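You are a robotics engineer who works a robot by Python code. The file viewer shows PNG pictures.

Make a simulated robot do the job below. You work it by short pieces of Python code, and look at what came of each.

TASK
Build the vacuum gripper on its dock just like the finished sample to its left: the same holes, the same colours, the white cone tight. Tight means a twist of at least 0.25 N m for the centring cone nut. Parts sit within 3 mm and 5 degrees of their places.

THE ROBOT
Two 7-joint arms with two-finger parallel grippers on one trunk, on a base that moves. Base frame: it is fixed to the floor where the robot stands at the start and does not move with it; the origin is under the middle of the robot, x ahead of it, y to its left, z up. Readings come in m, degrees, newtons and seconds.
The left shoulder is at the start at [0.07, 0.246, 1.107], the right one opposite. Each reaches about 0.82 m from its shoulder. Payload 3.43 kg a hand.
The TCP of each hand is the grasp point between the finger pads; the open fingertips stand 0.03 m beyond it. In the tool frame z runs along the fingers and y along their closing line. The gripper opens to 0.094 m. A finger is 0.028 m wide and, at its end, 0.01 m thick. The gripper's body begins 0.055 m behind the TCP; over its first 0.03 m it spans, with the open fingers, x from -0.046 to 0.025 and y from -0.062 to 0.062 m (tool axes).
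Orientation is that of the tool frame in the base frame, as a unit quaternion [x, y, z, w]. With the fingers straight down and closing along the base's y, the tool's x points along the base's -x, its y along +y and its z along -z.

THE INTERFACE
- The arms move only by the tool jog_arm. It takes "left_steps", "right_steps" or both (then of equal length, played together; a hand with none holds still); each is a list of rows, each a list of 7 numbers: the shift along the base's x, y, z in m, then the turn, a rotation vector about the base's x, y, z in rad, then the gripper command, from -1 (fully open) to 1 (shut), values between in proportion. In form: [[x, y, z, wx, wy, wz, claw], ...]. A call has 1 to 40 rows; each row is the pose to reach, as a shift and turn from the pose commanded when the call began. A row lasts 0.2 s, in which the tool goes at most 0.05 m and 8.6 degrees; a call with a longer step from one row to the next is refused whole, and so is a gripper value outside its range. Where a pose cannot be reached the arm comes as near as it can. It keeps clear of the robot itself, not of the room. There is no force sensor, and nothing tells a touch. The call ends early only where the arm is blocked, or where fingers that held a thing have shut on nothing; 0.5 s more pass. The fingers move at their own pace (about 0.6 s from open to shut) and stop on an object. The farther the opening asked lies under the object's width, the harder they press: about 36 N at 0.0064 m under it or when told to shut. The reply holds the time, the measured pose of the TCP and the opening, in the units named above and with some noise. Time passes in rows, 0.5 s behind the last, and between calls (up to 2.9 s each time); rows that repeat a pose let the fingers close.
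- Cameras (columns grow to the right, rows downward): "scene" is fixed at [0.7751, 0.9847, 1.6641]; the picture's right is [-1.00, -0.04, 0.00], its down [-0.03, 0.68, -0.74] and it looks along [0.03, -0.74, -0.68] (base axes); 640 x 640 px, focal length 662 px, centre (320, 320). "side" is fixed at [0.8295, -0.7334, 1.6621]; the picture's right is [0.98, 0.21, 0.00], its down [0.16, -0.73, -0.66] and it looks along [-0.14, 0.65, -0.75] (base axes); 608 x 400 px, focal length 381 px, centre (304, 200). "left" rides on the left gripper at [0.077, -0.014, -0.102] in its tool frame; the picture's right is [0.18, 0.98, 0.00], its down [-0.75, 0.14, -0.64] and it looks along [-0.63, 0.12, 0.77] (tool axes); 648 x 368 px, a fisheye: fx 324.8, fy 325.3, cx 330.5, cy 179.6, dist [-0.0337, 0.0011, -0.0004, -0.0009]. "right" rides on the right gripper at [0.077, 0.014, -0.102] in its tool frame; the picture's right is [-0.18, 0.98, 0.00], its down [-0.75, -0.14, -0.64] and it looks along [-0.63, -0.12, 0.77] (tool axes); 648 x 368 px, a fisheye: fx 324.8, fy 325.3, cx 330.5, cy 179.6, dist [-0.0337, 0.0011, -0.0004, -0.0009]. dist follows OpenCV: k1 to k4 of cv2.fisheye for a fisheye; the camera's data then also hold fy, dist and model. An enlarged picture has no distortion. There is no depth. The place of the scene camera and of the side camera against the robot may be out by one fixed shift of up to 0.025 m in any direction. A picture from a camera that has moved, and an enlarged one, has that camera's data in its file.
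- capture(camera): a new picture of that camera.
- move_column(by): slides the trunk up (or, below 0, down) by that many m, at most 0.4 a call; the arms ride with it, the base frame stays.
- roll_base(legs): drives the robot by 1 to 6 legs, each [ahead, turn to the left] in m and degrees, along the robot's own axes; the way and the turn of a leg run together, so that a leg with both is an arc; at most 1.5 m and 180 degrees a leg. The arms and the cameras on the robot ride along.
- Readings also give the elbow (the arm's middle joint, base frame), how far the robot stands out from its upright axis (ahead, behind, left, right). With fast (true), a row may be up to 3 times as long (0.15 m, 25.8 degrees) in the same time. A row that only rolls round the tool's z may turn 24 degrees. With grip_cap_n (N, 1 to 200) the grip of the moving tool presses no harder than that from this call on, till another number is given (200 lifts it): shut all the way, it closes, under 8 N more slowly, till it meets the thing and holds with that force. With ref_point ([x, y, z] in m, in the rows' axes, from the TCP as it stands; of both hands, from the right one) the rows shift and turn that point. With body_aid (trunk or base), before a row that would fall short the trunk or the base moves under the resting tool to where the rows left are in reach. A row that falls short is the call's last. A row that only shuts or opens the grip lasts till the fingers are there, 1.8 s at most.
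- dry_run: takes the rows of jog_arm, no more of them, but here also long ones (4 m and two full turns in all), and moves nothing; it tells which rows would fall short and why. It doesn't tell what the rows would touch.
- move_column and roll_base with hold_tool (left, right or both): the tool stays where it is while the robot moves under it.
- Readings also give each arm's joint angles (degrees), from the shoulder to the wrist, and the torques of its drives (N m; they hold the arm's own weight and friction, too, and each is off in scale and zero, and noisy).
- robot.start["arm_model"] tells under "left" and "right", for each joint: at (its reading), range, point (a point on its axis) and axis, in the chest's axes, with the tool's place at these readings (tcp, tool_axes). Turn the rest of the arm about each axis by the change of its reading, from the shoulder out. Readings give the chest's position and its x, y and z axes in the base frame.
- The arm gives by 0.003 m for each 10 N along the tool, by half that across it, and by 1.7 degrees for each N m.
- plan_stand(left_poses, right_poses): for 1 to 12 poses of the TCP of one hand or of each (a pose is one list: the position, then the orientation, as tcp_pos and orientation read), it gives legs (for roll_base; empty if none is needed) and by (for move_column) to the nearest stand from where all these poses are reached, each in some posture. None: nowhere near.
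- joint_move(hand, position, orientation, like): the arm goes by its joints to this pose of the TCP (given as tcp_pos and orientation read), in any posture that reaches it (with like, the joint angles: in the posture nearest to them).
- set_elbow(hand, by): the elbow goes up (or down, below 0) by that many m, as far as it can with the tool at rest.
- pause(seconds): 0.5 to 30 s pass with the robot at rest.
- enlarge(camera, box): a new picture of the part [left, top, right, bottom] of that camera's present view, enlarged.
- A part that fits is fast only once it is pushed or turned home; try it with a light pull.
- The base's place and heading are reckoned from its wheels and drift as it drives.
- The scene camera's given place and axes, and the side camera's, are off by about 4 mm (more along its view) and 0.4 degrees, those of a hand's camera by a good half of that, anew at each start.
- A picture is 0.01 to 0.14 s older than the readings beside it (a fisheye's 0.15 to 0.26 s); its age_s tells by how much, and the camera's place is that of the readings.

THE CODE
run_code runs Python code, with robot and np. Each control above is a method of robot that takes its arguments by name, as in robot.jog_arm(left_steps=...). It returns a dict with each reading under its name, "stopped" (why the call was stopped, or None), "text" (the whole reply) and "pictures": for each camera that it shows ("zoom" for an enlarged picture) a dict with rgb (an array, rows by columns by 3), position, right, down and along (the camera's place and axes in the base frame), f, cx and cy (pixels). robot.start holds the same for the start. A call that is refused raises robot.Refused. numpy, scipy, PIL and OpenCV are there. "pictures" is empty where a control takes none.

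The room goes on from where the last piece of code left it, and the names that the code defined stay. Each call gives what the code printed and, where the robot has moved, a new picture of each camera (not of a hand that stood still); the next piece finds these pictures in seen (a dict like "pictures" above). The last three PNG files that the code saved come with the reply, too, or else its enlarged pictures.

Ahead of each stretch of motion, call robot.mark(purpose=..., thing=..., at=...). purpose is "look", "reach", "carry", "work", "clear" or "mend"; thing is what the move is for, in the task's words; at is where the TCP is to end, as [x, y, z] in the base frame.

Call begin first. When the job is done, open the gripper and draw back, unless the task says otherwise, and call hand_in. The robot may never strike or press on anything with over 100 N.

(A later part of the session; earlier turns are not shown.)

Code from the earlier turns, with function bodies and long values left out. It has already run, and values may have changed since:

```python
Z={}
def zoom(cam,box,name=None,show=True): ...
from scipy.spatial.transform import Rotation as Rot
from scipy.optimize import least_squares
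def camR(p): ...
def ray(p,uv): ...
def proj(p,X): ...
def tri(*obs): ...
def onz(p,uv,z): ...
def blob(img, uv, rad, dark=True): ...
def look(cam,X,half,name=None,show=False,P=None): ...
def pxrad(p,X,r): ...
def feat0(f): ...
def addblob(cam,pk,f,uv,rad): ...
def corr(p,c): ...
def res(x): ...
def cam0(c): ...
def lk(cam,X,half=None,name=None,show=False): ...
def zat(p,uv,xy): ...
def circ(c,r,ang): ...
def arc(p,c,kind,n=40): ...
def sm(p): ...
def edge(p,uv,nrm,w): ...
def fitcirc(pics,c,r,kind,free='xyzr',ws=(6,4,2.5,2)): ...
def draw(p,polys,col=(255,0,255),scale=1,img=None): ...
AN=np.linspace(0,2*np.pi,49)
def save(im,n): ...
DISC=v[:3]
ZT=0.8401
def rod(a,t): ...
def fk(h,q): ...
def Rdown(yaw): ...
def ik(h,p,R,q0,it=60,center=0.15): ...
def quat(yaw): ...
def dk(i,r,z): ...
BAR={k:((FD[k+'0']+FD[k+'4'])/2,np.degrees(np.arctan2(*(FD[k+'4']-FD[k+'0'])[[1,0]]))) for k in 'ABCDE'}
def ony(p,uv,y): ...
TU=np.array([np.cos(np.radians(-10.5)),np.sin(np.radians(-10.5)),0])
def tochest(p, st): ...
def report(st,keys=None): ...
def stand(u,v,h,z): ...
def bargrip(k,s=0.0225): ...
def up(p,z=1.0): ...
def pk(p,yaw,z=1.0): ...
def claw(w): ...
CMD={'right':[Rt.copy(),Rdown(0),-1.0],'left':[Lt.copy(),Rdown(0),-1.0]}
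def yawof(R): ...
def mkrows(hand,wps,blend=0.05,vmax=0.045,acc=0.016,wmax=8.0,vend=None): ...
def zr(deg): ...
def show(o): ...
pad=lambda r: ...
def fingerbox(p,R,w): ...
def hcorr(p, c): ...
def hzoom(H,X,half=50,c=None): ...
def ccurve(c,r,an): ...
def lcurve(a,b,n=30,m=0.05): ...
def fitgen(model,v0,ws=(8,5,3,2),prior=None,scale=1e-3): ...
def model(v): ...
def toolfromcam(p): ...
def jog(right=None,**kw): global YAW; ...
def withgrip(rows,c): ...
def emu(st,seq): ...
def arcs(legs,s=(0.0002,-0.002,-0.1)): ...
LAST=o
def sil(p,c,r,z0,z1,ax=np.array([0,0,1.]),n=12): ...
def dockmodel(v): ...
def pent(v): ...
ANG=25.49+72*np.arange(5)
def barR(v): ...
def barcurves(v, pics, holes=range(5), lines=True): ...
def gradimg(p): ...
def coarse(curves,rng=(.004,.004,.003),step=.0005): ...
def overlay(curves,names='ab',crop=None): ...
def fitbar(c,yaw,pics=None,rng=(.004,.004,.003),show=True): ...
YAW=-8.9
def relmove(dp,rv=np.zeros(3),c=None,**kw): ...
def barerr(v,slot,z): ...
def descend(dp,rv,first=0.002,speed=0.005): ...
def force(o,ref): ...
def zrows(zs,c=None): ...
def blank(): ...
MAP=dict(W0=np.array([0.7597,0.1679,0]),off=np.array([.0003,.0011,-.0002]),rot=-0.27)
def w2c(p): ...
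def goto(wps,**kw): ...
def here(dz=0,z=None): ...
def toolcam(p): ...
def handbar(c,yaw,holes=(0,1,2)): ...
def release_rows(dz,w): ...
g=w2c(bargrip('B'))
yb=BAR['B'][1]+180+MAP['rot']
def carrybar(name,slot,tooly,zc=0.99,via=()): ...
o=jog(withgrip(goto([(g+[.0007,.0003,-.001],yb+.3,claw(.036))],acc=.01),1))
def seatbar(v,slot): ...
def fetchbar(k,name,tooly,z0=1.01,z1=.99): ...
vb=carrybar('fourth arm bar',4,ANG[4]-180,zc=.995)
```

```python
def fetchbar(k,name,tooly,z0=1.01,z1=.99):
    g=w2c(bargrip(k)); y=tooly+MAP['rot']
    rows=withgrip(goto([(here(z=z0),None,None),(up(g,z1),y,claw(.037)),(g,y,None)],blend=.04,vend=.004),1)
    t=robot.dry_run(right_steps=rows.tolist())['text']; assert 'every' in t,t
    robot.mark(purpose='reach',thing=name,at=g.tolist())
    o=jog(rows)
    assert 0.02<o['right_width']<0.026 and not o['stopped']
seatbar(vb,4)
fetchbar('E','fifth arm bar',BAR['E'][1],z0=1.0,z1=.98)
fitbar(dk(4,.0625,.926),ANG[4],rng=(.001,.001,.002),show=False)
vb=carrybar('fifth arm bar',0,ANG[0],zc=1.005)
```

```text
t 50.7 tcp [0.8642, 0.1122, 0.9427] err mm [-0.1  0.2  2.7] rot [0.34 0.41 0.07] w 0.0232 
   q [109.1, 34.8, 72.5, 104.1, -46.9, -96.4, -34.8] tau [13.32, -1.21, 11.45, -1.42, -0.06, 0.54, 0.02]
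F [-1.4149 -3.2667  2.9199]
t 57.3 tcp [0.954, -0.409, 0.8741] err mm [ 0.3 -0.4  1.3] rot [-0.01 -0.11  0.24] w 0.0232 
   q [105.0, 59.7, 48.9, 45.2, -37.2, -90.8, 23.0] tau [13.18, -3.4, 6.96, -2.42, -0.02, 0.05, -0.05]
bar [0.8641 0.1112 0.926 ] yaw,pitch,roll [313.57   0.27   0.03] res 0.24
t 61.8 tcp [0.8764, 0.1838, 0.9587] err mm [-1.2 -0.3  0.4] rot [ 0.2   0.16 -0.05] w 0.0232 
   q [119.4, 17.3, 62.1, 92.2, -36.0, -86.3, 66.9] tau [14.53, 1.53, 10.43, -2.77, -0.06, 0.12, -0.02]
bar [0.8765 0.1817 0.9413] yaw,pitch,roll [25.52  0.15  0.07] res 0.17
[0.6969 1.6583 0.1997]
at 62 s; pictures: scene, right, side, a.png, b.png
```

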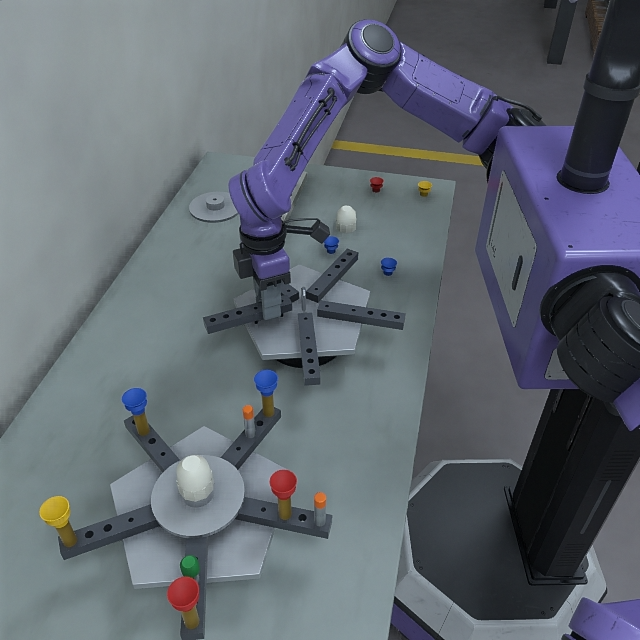

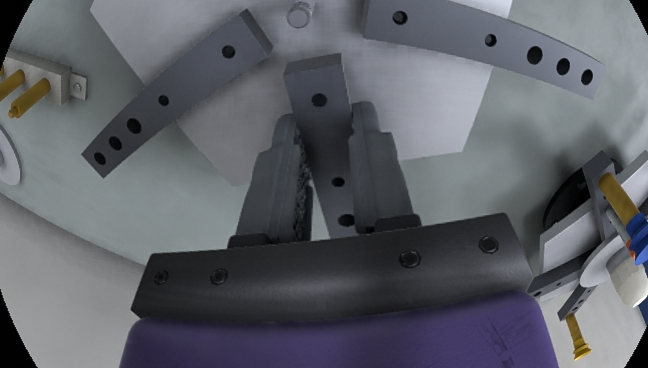

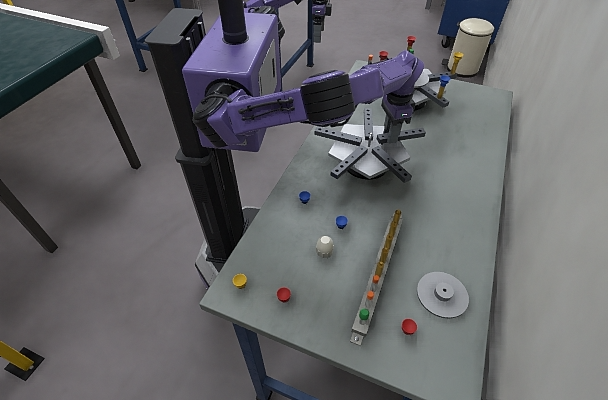

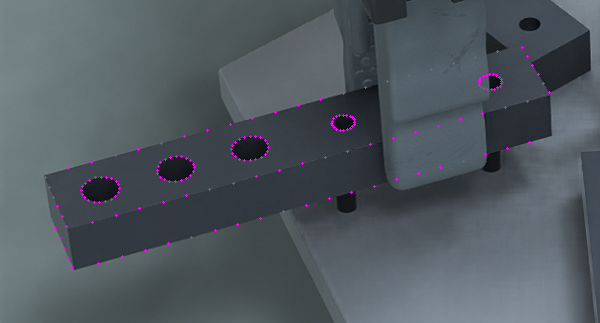

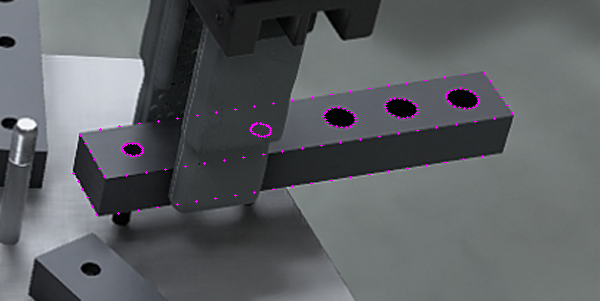

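```python
def descend(dp,rv,first=0.001,speed=0.005):
    p=CMD['right'][0];c=CMD['right'][2]
    return mkrows('right',[(p+[dp[0],dp[1],-first],rv,c),(p+dp,rv,c)],acc=0.003,vmax=speed,blend=.0005)
def fetch(name,gW,tooly,w,z0,z1,via=(),cap=None,blend=.04,grip=True):
    g=w2c(gW); y=tooly+MAP['rot']
    rows=goto([(here(z=z0),None,None)]+list(via)+[(up(g,z1),y,claw(w)),(g,y,None)],blend=blend,vend=.004)
    if grip: rows=withgrip(rows,1)
    t=robot.dry_run(right_steps=rows.tolist())['text']; assert 'every' in t,t
    robot.mark(purpose='reach',thing=name,at=g.tolist())
    o=jog(rows,**({'grip_cap_n':cap} if cap else {})); assert not o['stopped']
    return o
def carry(name,tW,tooly,z0,z1,zend,via=(),blend=.035):
    t=w2c(tW); y=tooly+MAP['rot']
    rows=goto([(here(z=z0),None,None)]+list(via)+[(up(t,z1),y,None),(t,y,None)],blend=blend,vend=.004)
    tx=robot.dry_run(right_steps=rows.tolist())['text']; assert 'every' in tx,tx
    robot.mark(purpose='carry',thing=name,at=up(t,zend).tolist())
    o=jog(rows); assert not o['stopped']
    return o
def revcurves(v,pics,circles,sils=()):
    R=Rot.from_rotvec([v[3],v[4],0]).as_matrix(); out=[]
    for p in pics:
        for r,z,kind in circles:
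            an=arc(p,V0[:3],kind,20); P,Q=ccurve([0,0,z],r,an); out.append((p,P@R.T+v[:3],Q@R.T+v[:3]))
        for r,z0,z1 in sils: out+=sil(p,v[:3],r,z0,z1,R[:,2],n=max(4,int((z1-z0)/.0015)))
    return out
def fitrev(c,shape,pics=None,rng=(.004,.004,.003),show=True,tilt=.03,names='ab'):
    global V0
    V0=np.array(c,float)
    pics=pics or [lk(k,V0+[0,0,.01]) for k in('scene','side')]
    v=np.r_[c,0,0]; v[:3]+=coarse(revcurves(v,pics,*shape),rng)
    v,e=fitgen(lambda y:revcurves(y,pics,*shape),v,ws=(4,3,2,2),prior=np.array([.01,.01,.01,tilt,tilt]))
    print('part',v[:3].round(4),'minus expected',((v[:3]-c)*1000).round(2),'tilt',np.degrees(v[3:]).round(2),'res',np.median([x[1] for x in e if x[0]]))
    if show: overlay(revcurves(v,pics,*shape),names)
    fitrev.pics=pics
    return v
SH={'disc':([(.058,.006,'all'),(.058,0,'near'),(.02,.022,'all'),(.0043,.022,'all')],[])}
seatbar(vb,0)
o=fetch('clamp disc',np.r_[DISC[:2],.8785],25.5,.058,1.01,.98)
fitbar(dk(0,.0625,.926),ANG[0],rng=(.001,.001,.002),show=False)
assert .036<o['right_width']<.042
carry('clamp disc',dk(0,0,1.0),25.5,1.0,1.03,.965)
vd=fitrev(dk(0,0,.961),SH['disc'])
```

```text
t 63.0 tcp [0.8781, 0.1863, 0.9429] err mm [-0.2  0.5  0.9] rot [0.11 0.19 0.1 ] w 0.0232 
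   q [118.2, 16.5, 61.2, 92.2, -37.9, -84.1, 66.6] tau [13.22, 0.88, 8.89, -2.53, 0.04, 0.0, -0.01]
F [0.2331 0.6543 3.3604]
t 68.3 tcp [1.0407, -0.2496, 0.8789] err mm [-0.5  0.9  0.6] rot [ 0.25 -0.06  0.19] w 0.0383 
   q [98.7, 42.1, 58.4, 42.6, -38.2, -93.2, 2.1] tau [16.37, -1.63, 7.42, -2.65, 0.08, -0.21, -0.03]
bar [0.8774 0.1835 0.926 ] yaw,pitch,roll [25.53  0.28 -0.13] res 0.245
t 72.2 tcp [0.8195, 0.157, 0.999] err mm [-1.6 -0.4 -0.8] rot [ 0.25 -0.06  0.19] w 0.0383 
   q [128.0, 25.7, 63.6, 107.2, -32.9, -88.2, 73.1] tau [12.75, 0.81, 10.57, -3.48, -0.05, 0.1, -0.02]
part [0.8208 0.155  0.9606] minus expected [-0.01 -1.39 -0.41] tilt [0.03 0.05] res 0.265
at 72 s; pictures: scene, right, side, a.png, b.png
```

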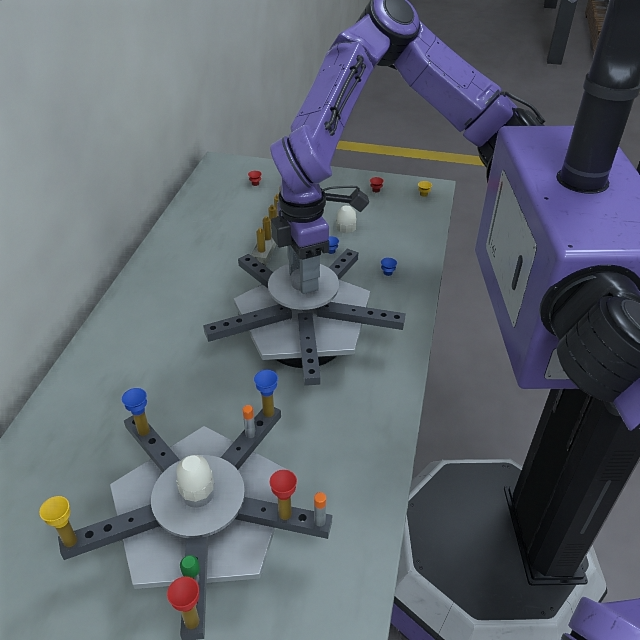

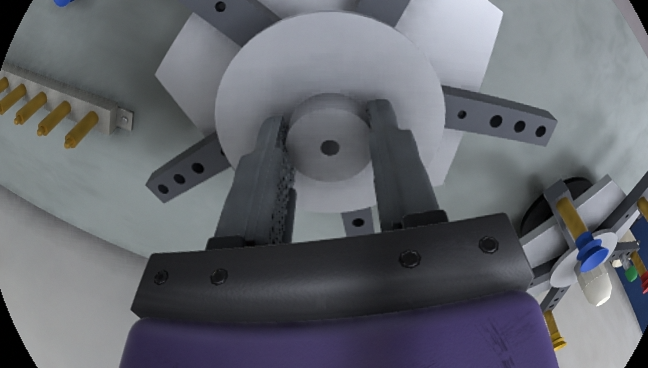

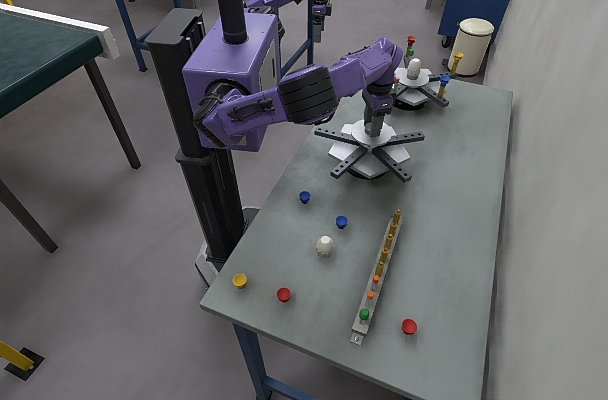

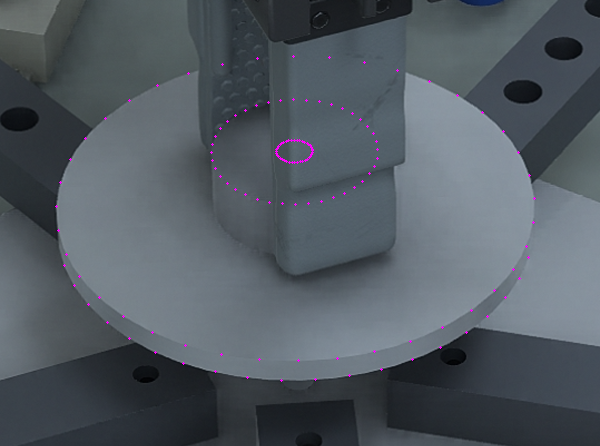

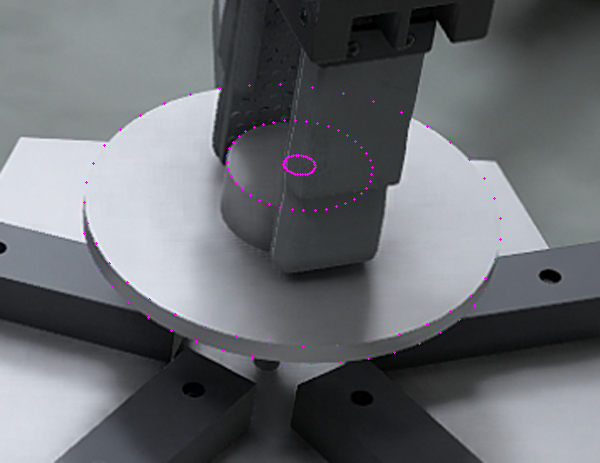

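```python
ref=LAST
o=jog(descend(dk(0,0,.950)-vd[:3],np.zeros(3))); F=force(o,ref); print(F)
assert o['right_tcp_pos'][2]-CMD['right'][0][2]<.003 and F[2]<10
o=jog(relmove([0,0,-.025],acc=.005,vmax=.01)); print(force(o,ref))
vd=fitrev(dk(0,0,.9262),SH['disc'],rng=(.001,.001,.002))
CONE=np.array([.7521,-.1883,ZT])
for uv in [(192,548),(312,577),(432,557),(508,505)]:
    q=onz(Z['cs'],np.array(uv)/3.2+[185,140],ZT)-CONE; print(np.hypot(*q[:2]),np.degrees(np.arctan2(q[1],q[0])))
for uv in [(246,345),(275,361),(309,358),(334,339)]:
    q=onz(Z['cd'],uv,ZT)-CONE; print(np.hypot(*q[:2]),np.degrees(np.arctan2(q[1],q[0])))
print(zat(Z['cs'],np.array((314,424))/3.2+[185,140],onz(Z['cs'],np.array((312,577))/3.2+[185,140],ZT)))
```

```text
t 73.3 tcp [0.82, 0.1585, 0.9897] err mm [-1.1 -0.2  0.5] rot [0.09 0.14 0.08] w 0.0383 
   q [127.2, 24.9, 63.1, 107.0, -34.1, -87.0, 72.9] tau [12.76, 0.6, 11.07, -3.74, -0.14, 0.62, 0.0]
[-1.5916 -3.1807  0.9752]
t 74.6 tcp [0.8202, 0.1573, 0.9656] err mm [-0.9 -1.4  1.4] rot [0.11 0.03 0.08] w 0.0386 
   q [124.6, 24.8, 62.2, 107.9, -38.0, -84.3, 73.1] tau [13.29, 1.15, 11.14, -3.33, -0.3, 0.91, 0.04]
[-2.2598 -4.6398  2.1328]
part [0.8208 0.1567 0.9273] minus expected [0.03 0.28 1.14] tilt [-0.28  0.99] res 0.375
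0.021167410470681287 49.84398285625736
0.02104143423181939 88.89019339040973
0.020943211054296248 127.34417096343054
0.021967832294992544 163.1285451552498
0.021287558714958476 -132.28544574150854
0.020907324426159973 -93.12254973694299
0.020561267978729366 -53.14918025706048
0.021500179565968433 -13.629599815423234
[ 0.7529 -0.1673  0.8602]
at 75 s; pictures: scene, right, side, a.png, b.png
```

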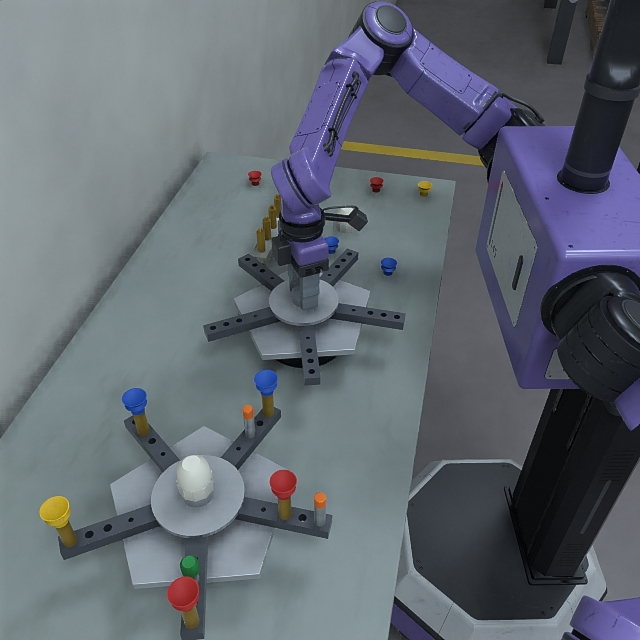

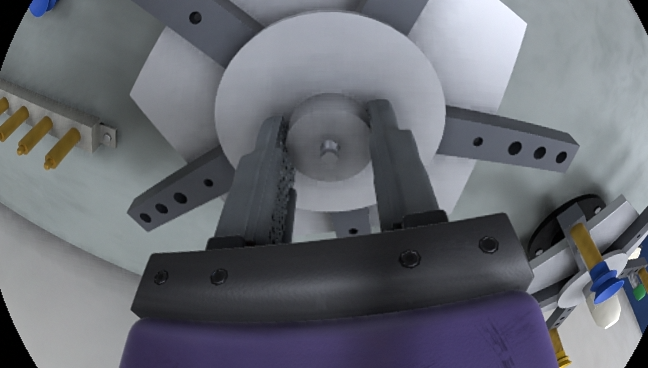

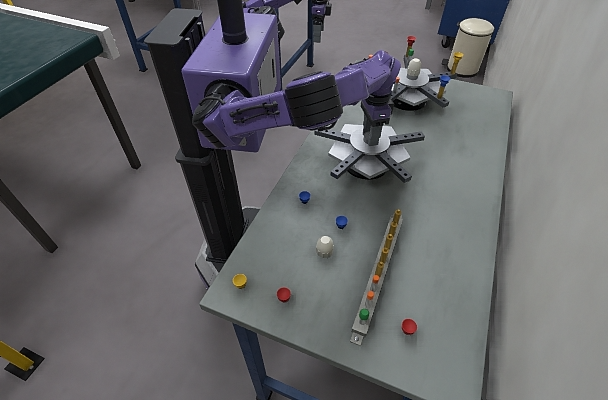

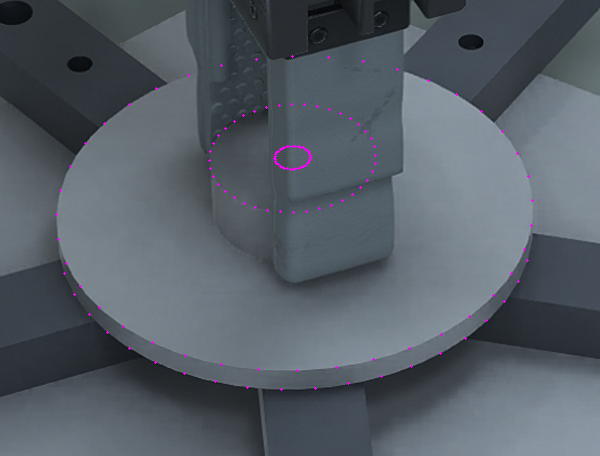

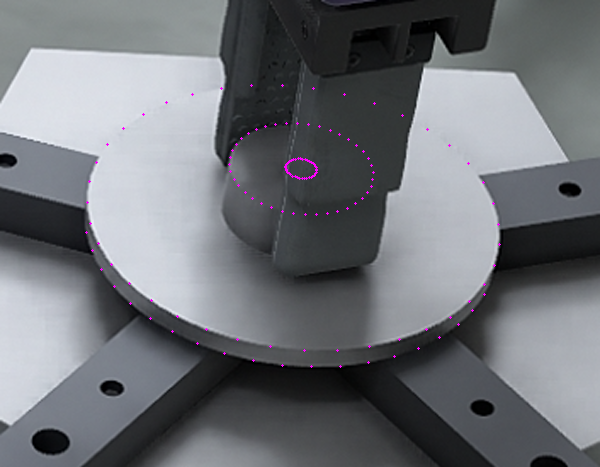

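```python
robot.mark(purpose='clear',thing='clamp disc',at=here(z=1.01).tolist())
jog(np.array([[0,0,0,0,0,0,claw(.058)]]),quiet=True)
o=fetch('white cone nut',np.r_[CONE[:2],.8735],158,.058,1.015,.975,blend=.025)
vd=fitrev(dk(0,0,.9262),SH['disc'],rng=(.001,.001,.002))
Z['stud']=fitrev.pics
z_=zoom('right',[250,60,410,220],'conehand')
```

```text
t 81.1 tcp [0.7519, -0.1875, 0.8743] err mm [ 0.4 -0.3  1. ] rot [-0.09  0.13  0.14] w 0.0421 
   q [118.7, 103.6, 55.3, 131.7, -64.2, -108.9, -89.1] tau [4.78, -4.72, 10.05, 0.94, -0.02, 0.0, 0.02]
part [0.8209 0.1568 0.9262] minus expected [ 0.08  0.33 -0.01] tilt [ 0.05 -0.  ] res 0.185
at 81 s; pictures: scene, right, side, a.png, b.png, conehand.png
```

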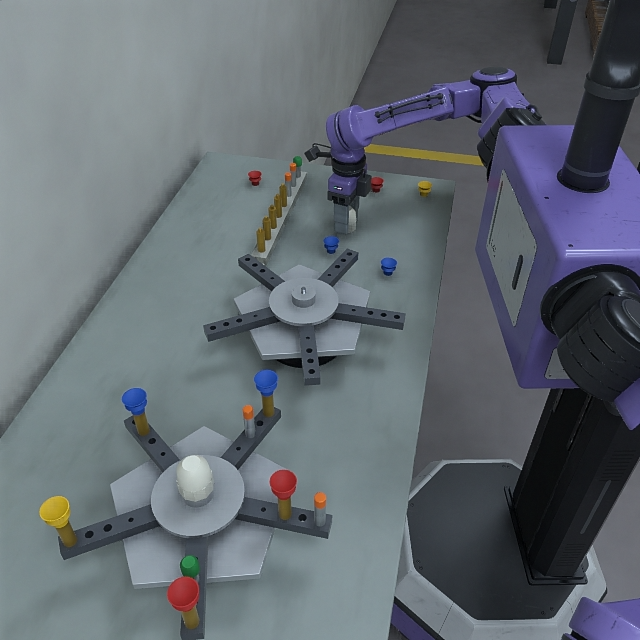

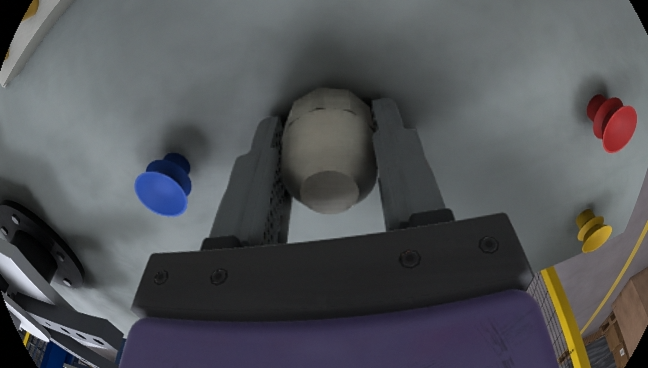

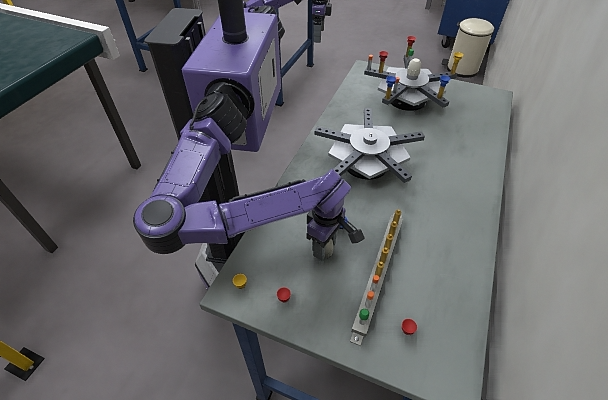

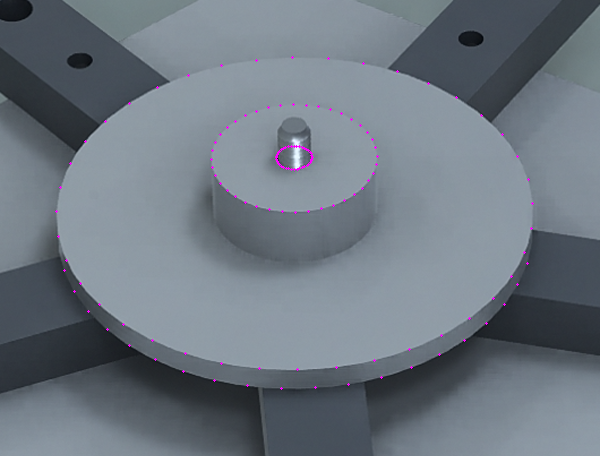

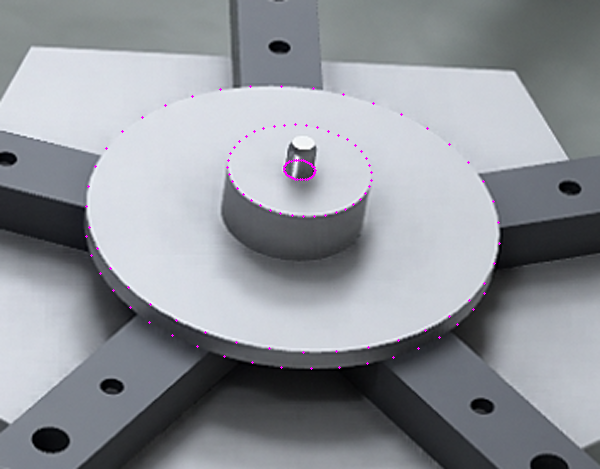

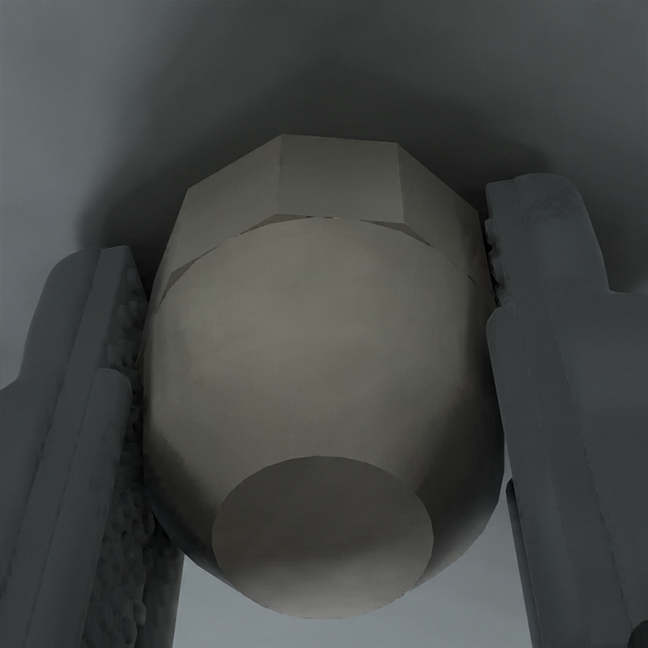

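```python
obs=[(Z['cs'],np.array(uv)/3.2+[185,140],k,l) for uv,k,l in [((192,548),-1,0),((312,577),0,0),((432,557),1,0),((194,397),-1,1),((314,425),0,1)]]+[(Z['cd'],np.array(uv,float),k,0) for uv,k in [((246,345),4),((275,361),5),((309,358),6),((334,339),7)]]
def f(v): return np.concatenate([proj(p,[v[0]+v[2]*np.cos(v[3]+k*np.pi/5),v[1]+v[2]*np.sin(v[3]+k*np.pi/5),v[4+l]])-uv for p,uv,k,l in obs])
so=least_squares(f,[.752,-.188,.022,np.pi/2,.841,.86]); print(so.x,np.degrees(so.x[3]),so.fun.round(1))
zc=toolcam(Z['conehand'])
obs=[((188,187),0,0),((282,134),1,0),((398,143),2,0),((478,211),3,0),((172,273),0,1),((277,213),1,1),((406,222),2,1)]
def f(v): return np.r_[np.concatenate([proj(zc,[v[0]+v[2]*np.cos(v[3]-k*np.pi/5),v[1]+v[2]*np.sin(v[3]-k*np.pi/5),v[4+l]])-uv for uv,k,l in obs]),(v[2]-so.x[2])*1e5]
s2_=least_squares(f,[.752,-.188,.022,np.radians(15),.841,.86]); print(s2_.x,np.degrees(s2_.x[3]),s2_.fun.round(1),CMD['right'][0])
print(fitcirc([zc],onz(zc,(323,537),.8881),.011,'all',free='xyz'))
print(fitcirc([Z['cs'],Z['cd']],[.7521,-.1883,.8881],.011,'all',ws=(3,2,2)), fitcirc([Z['s5c'],Z['d4c']],[.9313,.5322,.9964],.011,'all',ws=(3,2,2)))
print(fitcirc([Z['s5c'],Z['d4c']],[.9313,.5322,.9322],.02,'near',ws=(3,2,2)))
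prof=[(.011,.048),(.0195,.037),(.022,.020)]
im=draw(Z['cs'],[circ([.7521,-.1883,ZT+z],r,AN) for r,z in prof],scale=3)[420:1020,555:1155]; save(im,'a')
im=draw(Z['s5c'],[circ([.9313,.5322,.9482+z],r,AN) for r,z in prof]); save(im,'b')
```

```text
[ 0.7519 -0.1874  0.0226  1.5371  0.842   0.8618] 88.07025918440233 [-0.3 -0.2 -0.5 -0.4  0.5  0.5  0.4 -0.   0.6  0.1  0.2 -0.1  0.3 -0.9  0.1  0.2  0.1  0.9]
[ 0.7496 -0.1862  0.0226  0.2876  0.836   0.8567] 16.48058073766172 [-0.1  1.5  0.5 -0.9 -0.7 -0.6  0.3  0.  -0.1 -0.9  0.3  0.  -0.1  0.9  0. ] [ 0.7515 -0.1872  0.8733]
(array([ 0.7512, -0.187 ,  0.8872,  0.011 ]), 0.26)
(array([ 0.7521, -0.1888,  0.8882,  0.011 ]), 0.17) (array([0.9313, 0.5324, 0.9964, 0.011 ]), 0.1)
(array([0.9313, 0.5324, 0.9322, 0.0199]), 0.17)
at 81 s; pictures: a.png, b.png
```

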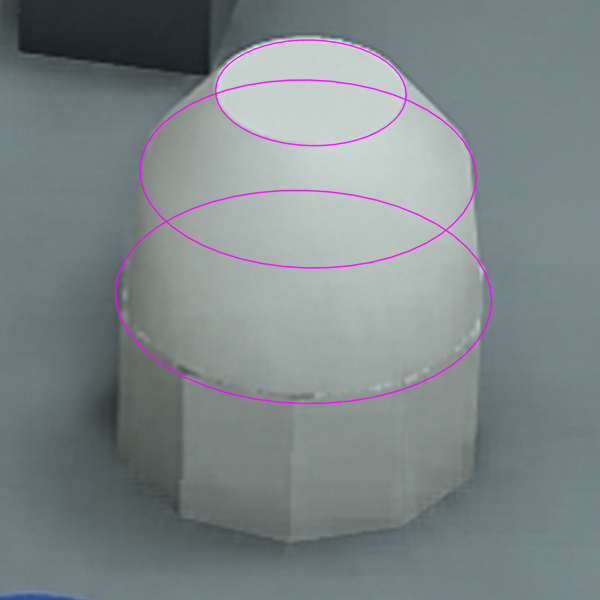

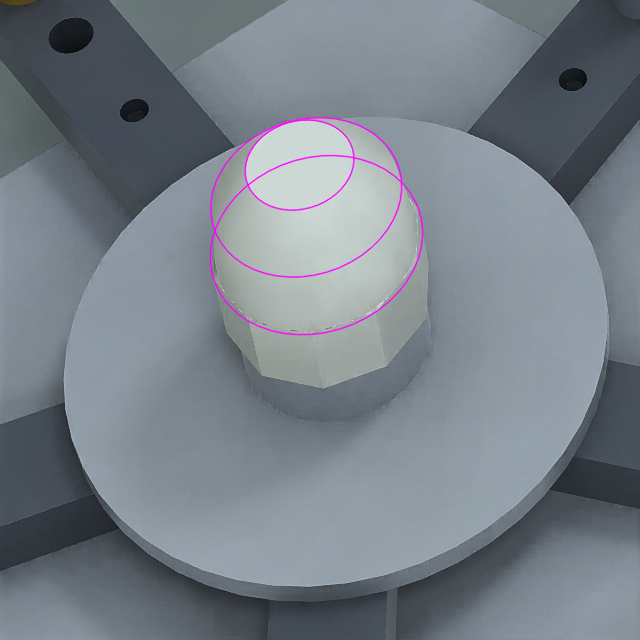

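```python
def conecurves(v,pics):
    R=Rot.from_rotvec([v[3],v[4],0]).as_matrix(); T=lambda P:P@R.T+v[:3]
    out=revcurves(v,pics,[(.011,.048,'all'),(.021,.020,'near')])
    a=np.radians(np.arange(11)*36); C=np.stack([.021*np.cos(a),.02208*np.sin(a),0*a],1)@Rot.from_euler('z',v[5]).as_matrix().T
    C0=np.stack([np.cos(a),np.sin(a),0*a],1)@Rot.from_euler('z',PH0).as_matrix().T
    for p in pics:
        d=(p['position']-V0)[:2]; d/=np.linalg.norm(d)
        for i in range(10):
            if (C0[i]+C0[i+1])[:2]@d>0.5: P,Q=lcurve(C[i],C[i+1],8,.1); out.append((p,T(P),T(Q)))
            if C0[i][:2]@d>-0.2: P,Q=lcurve(C[i],C[i]+[0,0,.02],8,.1); out.append((p,T(P),T(Q)))
    return out
def fitcone(c,ph,pics=None,rng=(.003,.003,.003),show=True):
    global V0,PH0
    V0=np.array(c,float); PH0=np.radians(ph)
    pics=pics or [lk(k,V0+[0,0,.01]) for k in('scene','side')]
    v=np.r_[c,0,0,PH0]; v[:3]+=coarse(conecurves(v,pics),rng)
    v,e=fitgen(lambda y:conecurves(y,pics),v,ws=(4,3,2,2),prior=np.array([.01,.01,.01,.02,.02,.2]))
    print('cone',v[:3].round(4),'minus expected',((v[:3]-c)*1000).round(2),'tilt,phase',np.degrees(v[3:]).round(2),'res',np.median([x[1] for x in e if x[0]]))
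    if show: overlay(conecurves(v,pics))
    fitcone.pics=pics
    return v
fitcone(CONE,88,[Z['cs'],Z['cd']],show=False)
carry('white cone nut',dk(0,0,.9953),258,1.0,1.025,.983)
vc=fitcone(dk(0,0,.961),188.5)
```

```text
cone [ 0.7521 -0.1887  0.8401] minus expected [ 0.02 -0.42 -0.  ] tilt,phase [ 0.07 -0.01 87.87] res 0.45
t 85.6 tcp [0.8207, 0.1587, 0.9955] err mm [-0.4  1.3  0.4] rot [-0.12 -0.39 -0.03] w 0.0421 
   q [103.2, 30.5, 88.8, 107.1, -41.3, -112.2, -141.0] tau [13.33, 0.78, 12.01, -1.3, 0.0, 0.0, 0.02]
cone [0.8223 0.1574 0.9609] minus expected [ 1.53  0.98 -0.08] tilt,phase [  0.31  -0.73 188.16] res 0.75
at 86 s; pictures: scene, right, side, a.png, b.png
```

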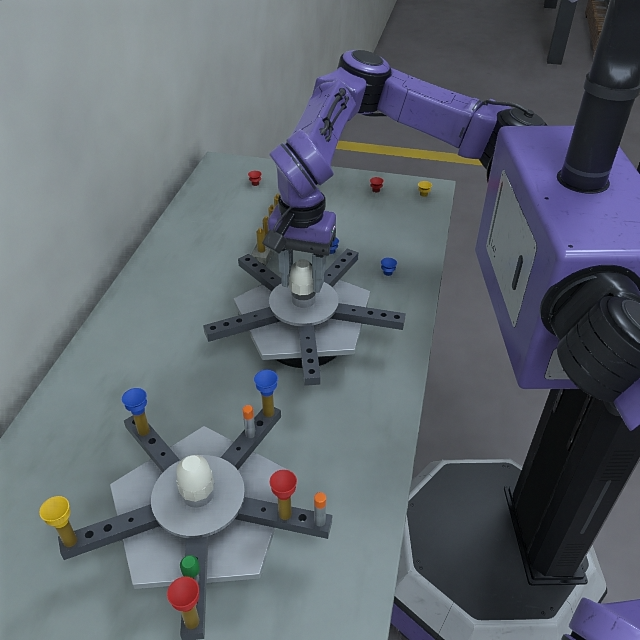

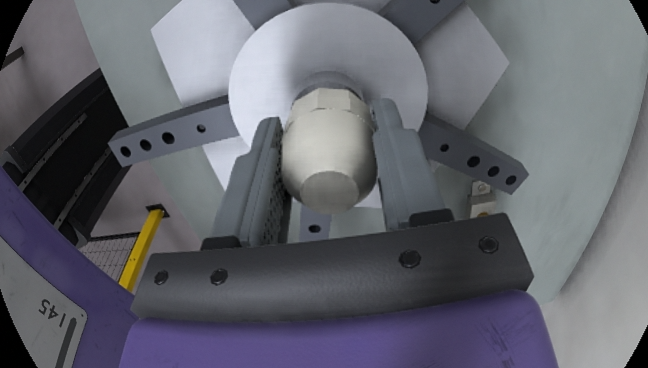

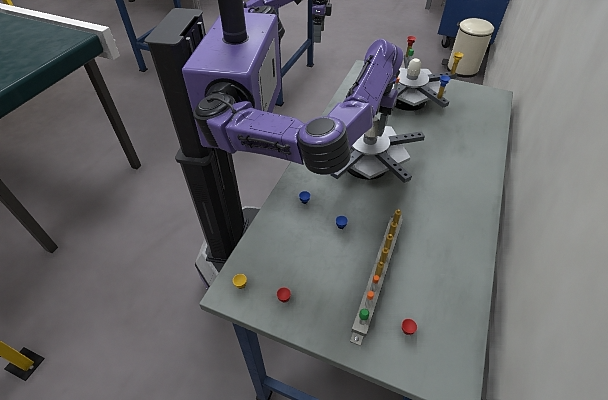

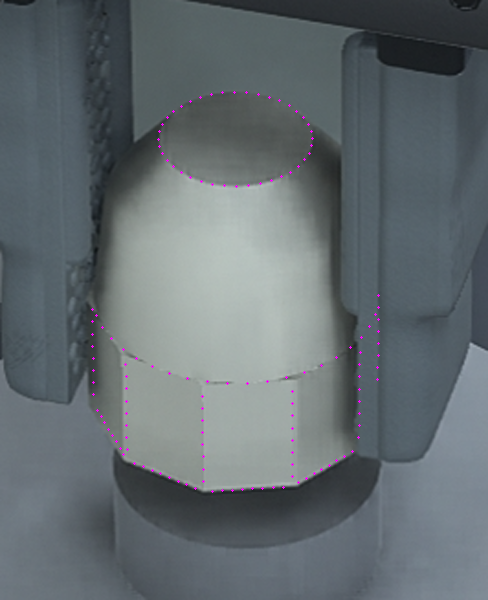

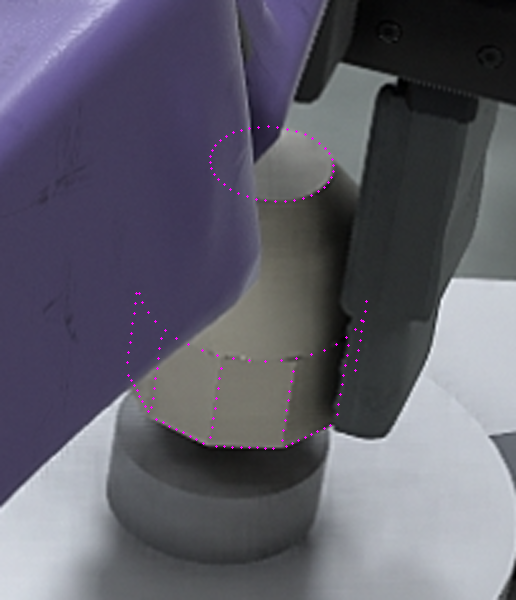

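```python
refc=LAST
dp=dk(0,0,.954)-vc[:3]
rows=np.array([[dp[0]*.6,dp[1]*.6,-.0005,*zr(7),1],[dp[0],dp[1],-.0015,*zr(14),1],[dp[0],dp[1],-.004,*zr(20),1],[*dp,*zr(20),1]])
o=jog(rows); print(force(o,refc)); print([l for l in o['text'].split('\n') if 'allow' in l])
vc=fitcone(dk(0,0,.955),208)
```

```text
t 87.0 tcp [0.8186, 0.1573, 0.9874] err mm [-0.9  0.9 -0.8] rot [ 0.11 -0.4   0.18] w 0.0421 
   q [99.2, 31.2, 91.9, 108.0, -42.8, -114.7, -159.1] tau [13.59, 0.3, 11.16, -1.07, 0.02, -0.43, 0.01]
[0.9343 2.8581 0.7174]
["right joints allow a turn about the tool's z of: [360.0, -40.0]"]
cone [0.8211 0.1563 0.954 ] minus expected [ 0.29 -0.13 -1.  ] tilt,phase [  0.93  -0.88 207.24] res 0.73
at 87 s; pictures: scene, right, side, a.png, b.png
```

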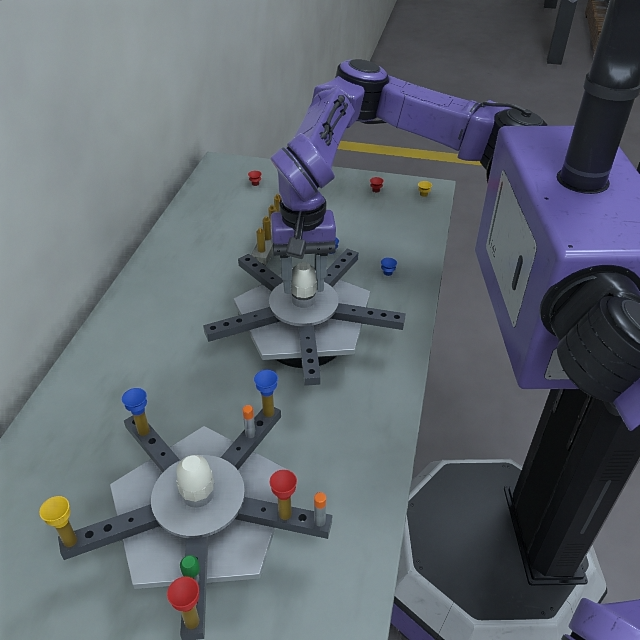

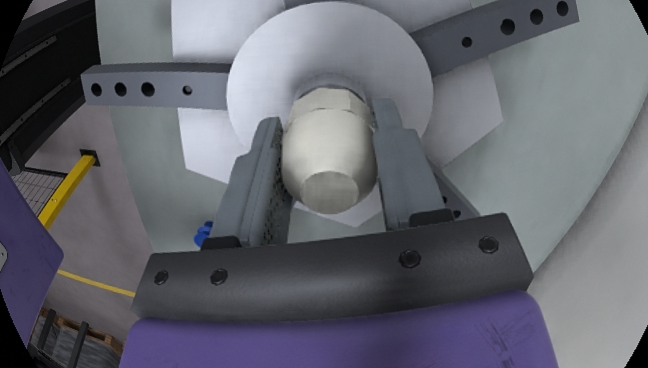

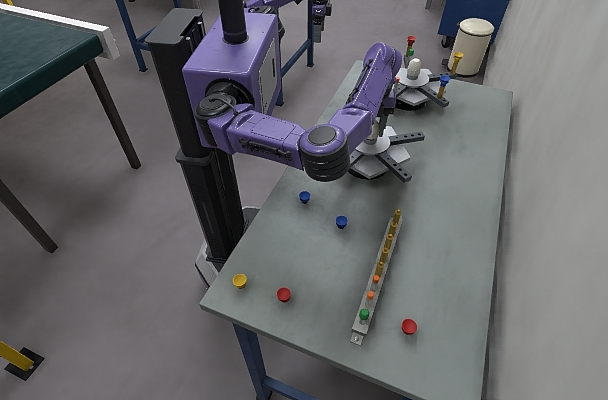

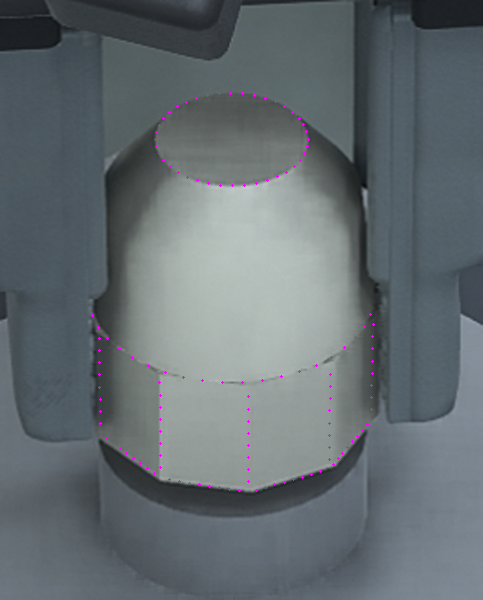

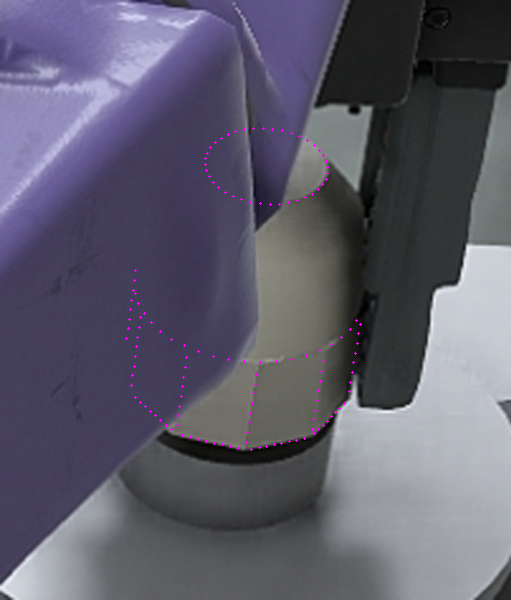

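```python
refc=LAST
robot.mark(purpose='work',thing='white cone nut',at=here(-.0058).tolist())
def screw(deg,dz,step=20,c=None):
    n=int(np.ceil(abs(deg)/step)); t=np.arange(1,n+1)/n; c=CMD['right'][2] if c is None else c
    return np.array([[0,0,dz*s_,*zr(deg*s_),c] for s_ in t])
o=jog(screw(-8,-.003,4)); print(force(o,refc))
vc=fitcone(dk(0,0,.953),199.5,show=False)
o=jog(screw(-80,-.0005,16)); print(force(o,refc))
vc=fitcone(dk(0,0,.953),119.5)
```

```text
t 87.9 tcp [0.8189, 0.1575, 0.9876] err mm [-0.6  1.1  2.4] rot [ 0.08 -0.24  0.31] w 0.0421 
   q [99.6, 31.2, 91.2, 107.9, -42.9, -113.9, -151.9] tau [12.2, 1.45, 8.11, -0.87, -0.06, -0.74, 0.07]
[0.0804 2.4697 6.5503]
cone [0.8211 0.1567 0.9529] minus expected [ 0.31  0.24 -0.06] tilt,phase [  0.51  -0.38 201.21] res 1.07
t 89.6 tcp [0.8185, 0.158, 0.9874] err mm [-1.   1.6  2.7] rot [-0.21 -0.25  0.36] w 0.0421 
   q [115.8, 29.2, 74.6, 107.8, -39.6, -97.8, -82.8] tau [11.88, 0.99, 7.03, -1.7, -0.18, -0.95, 0.07]
[-1.7156  3.1561  7.5848]
cone [0.8211 0.154  0.9502] minus expected [ 0.28 -2.39 -2.78] tilt,phase [  0.61  -0.5  120.55] res 0.93
at 90 s; pictures: scene, right, side, a.png, b.png
```

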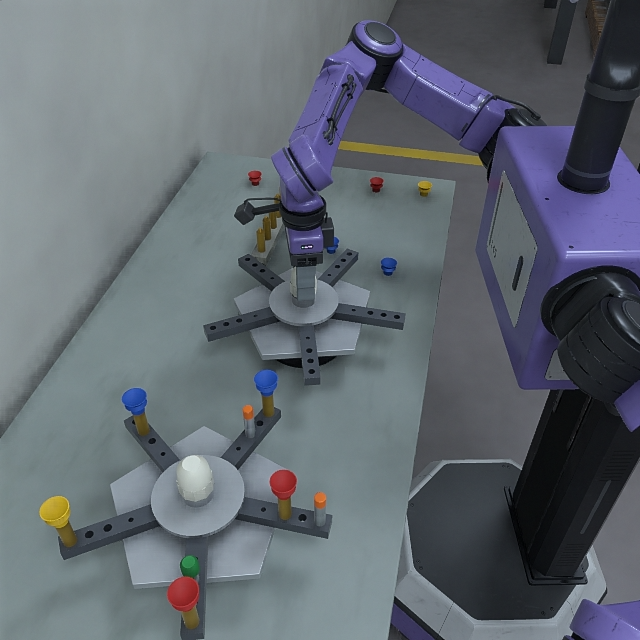

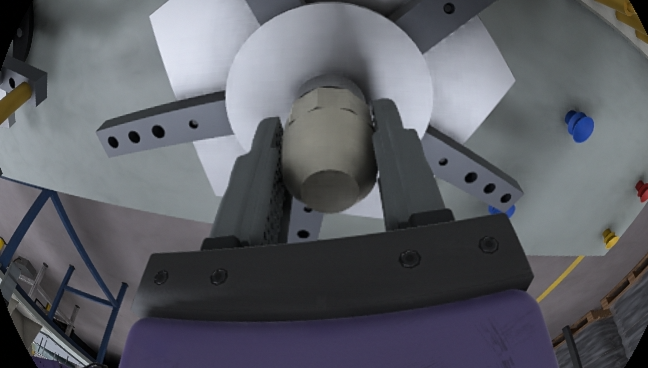

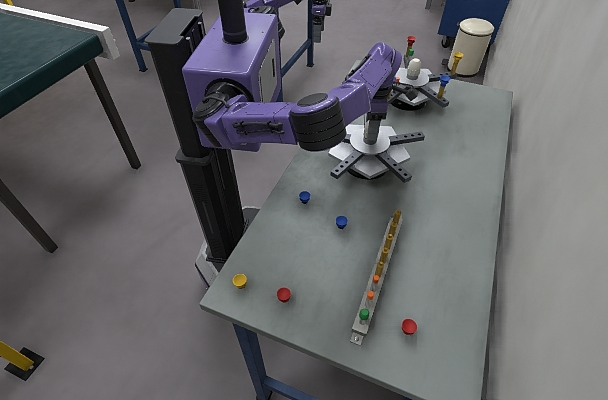

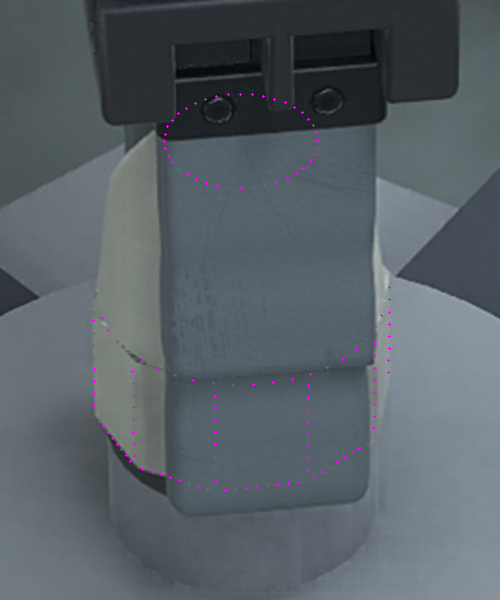

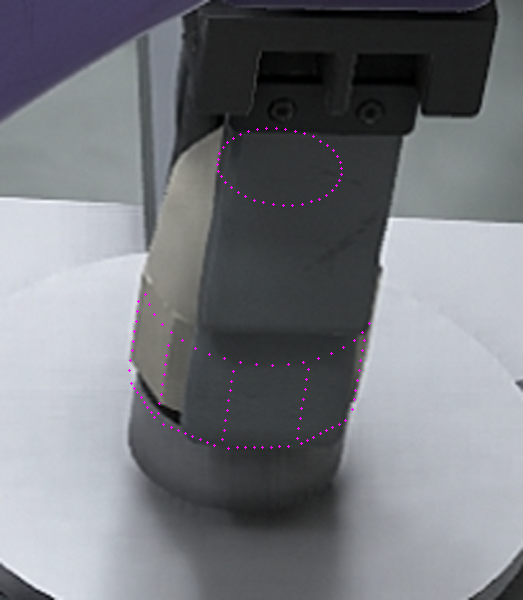

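```python
print(YAW,[l for l in LAST['text'].split('\n') if 'allow' in l])
rows=screw(-264,-.0008,22)
t=robot.dry_run(right_steps=rows.tolist())['text']; print(t)
if 'every' in t:
    o=jog(rows); print(force(o,refc),[l for l in LAST['text'].split('\n') if 'allow' in l])
    vc=fitcone(dk(0,0,.952),YAW-69,rng=(.0005,.0005,.003))
```

```text
189.84980505037288 ["right joints allow a turn about the tool's z of: [300.0, -130.0]"]
every row is in reach
t 92.7 tcp [0.82, 0.1571, 0.9859] err mm [0.5 0.7 2. ] rot [-0.12 -0.34  0.25] w 0.0419 
   q [159.7, -8.1, 27.8, 107.9, 12.3, -58.7, 124.2] tau [9.55, 4.05, -0.39, -3.49, 0.01, -0.46, 0.06]
[-9.6952  8.3178  1.0493] ["right joints allow a turn about the tool's z of: [40.0, -360.0]"]
cone [0.821  0.1566 0.9518] minus expected [ 0.24  0.19 -0.2 ] tilt,phase [   0.32   -0.28 -144.11] res 0.7350000000000001
at 93 s; pictures: scene, right, side, a.png, b.png
```

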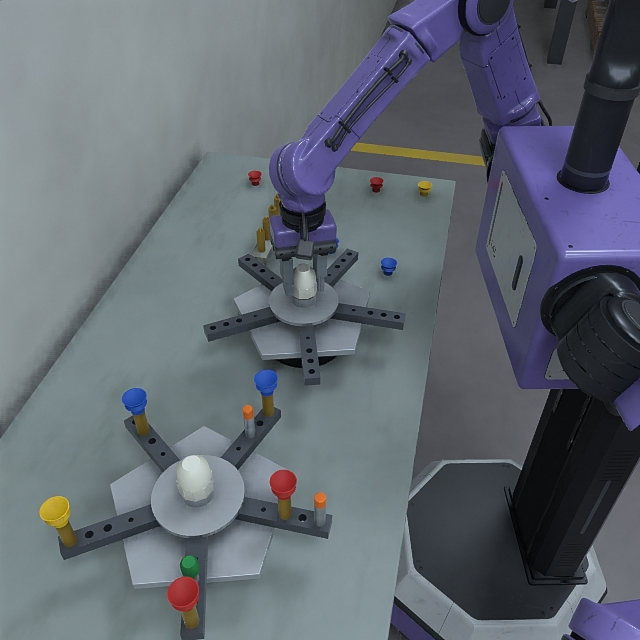

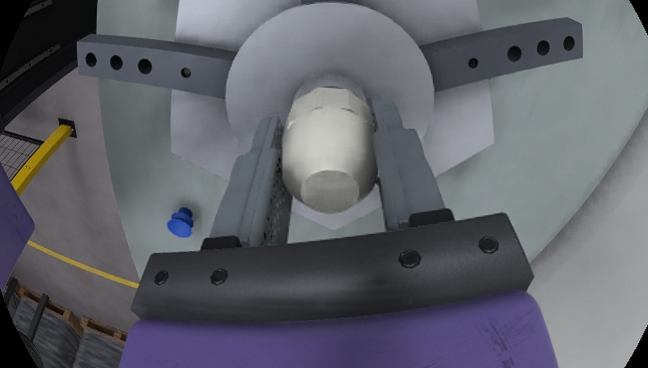

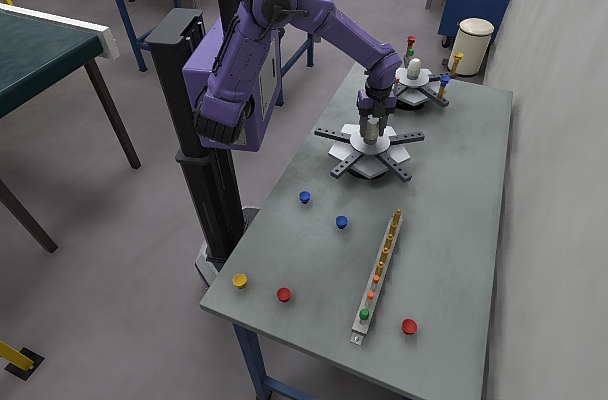

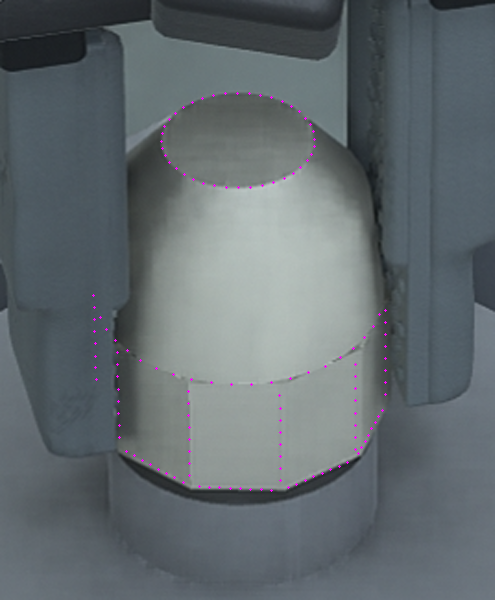

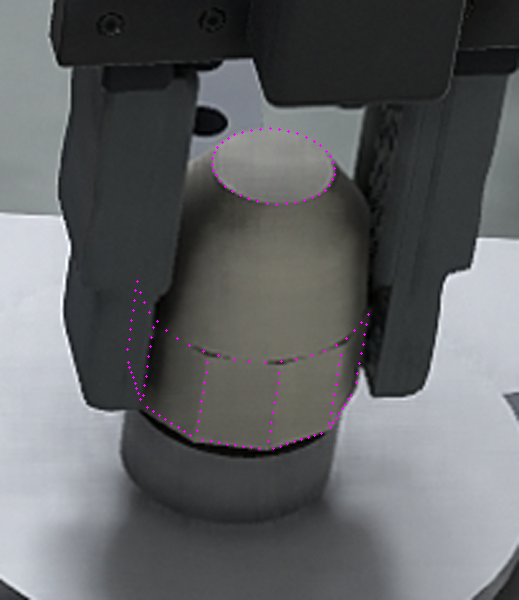

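```python
def regrip(back,dz0=0):
    r=[[0,0,dz0,0,0,0,1]] if dz0 else []
    r+=[[0,0,dz0,0,0,0,claw(.054)]]
    b=screw(back,0,23,claw(.054)); b[:,2]=dz0
    return withgrip(np.r_[r,b],1)
for n,dz0 in enumerate((.002,0)):
    rows=regrip(360,dz0); t=robot.dry_run(right_steps=rows.tolist())['text']; assert 'every' in t,t
    o=jog(rows); assert not o['stopped']
    o=jog(screw(-360,-.00125,23)); assert not o['stopped']
    vc=fitcone(dk(0,0,.9505-.00125*n),YAW-70,rng=(.0005,.0005,.002))
    if abs(o['right_joint torques'][6])>.2: break
```

```text
t 97.8 tcp [0.8209, 0.1576, 0.9863] err mm [1.4 1.2 0.4] rot [-0.21 -0.27  0.09] w 0.042 
   q [95.5, 30.7, 95.5, 107.8, -42.7, -119.2, -164.2] tau [12.84, -0.38, 11.48, -0.05, 0.45, 0.36, -0.01]
t 101.7 tcp [0.8193, 0.1561, 0.9846] err mm [-0.2 -0.3 -0. ] rot [-0.02 -0.41 -0.16] w 0.0418 
   q [159.5, -7.4, 28.1, 108.0, 11.3, -58.7, 125.3] tau [10.43, 4.51, 0.94, -4.08, 0.33, -0.17, 0.06]
cone [0.8213 0.1568 0.9506] minus expected [0.45 0.37 0.08] tilt,phase [   0.49   -0.51 -144.4 ] res 0.645
t 106.8 tcp [0.8193, 0.1561, 0.9846] err mm [-0.2 -0.3 -0. ] rot [-0.02 -0.41  0.25] w 0.0418 
   q [94.6, 30.8, 96.2, 108.0, -43.3, -119.5, -164.1] tau [12.86, -0.42, 11.29, 0.05, 0.43, 0.37, 0.0]
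t 110.7 tcp [0.8201, 0.1566, 0.9843] err mm [0.6 0.2 0.9] rot [ 0.21 -0.3  -0.16] w 0.042 
   q [159.2, -7.3, 28.2, 108.0, 10.8, -58.3, 125.3] tau [10.5, 4.44, 1.18, -4.5, 0.25, -0.01, 0.06]
cone [0.8212 0.1566 0.9493] minus expected [0.4  0.21 0.08] tilt,phase [   0.3   -0.4 -143.6] res 0.62
at 111 s; pictures: scene, side, a.png, b.png
```

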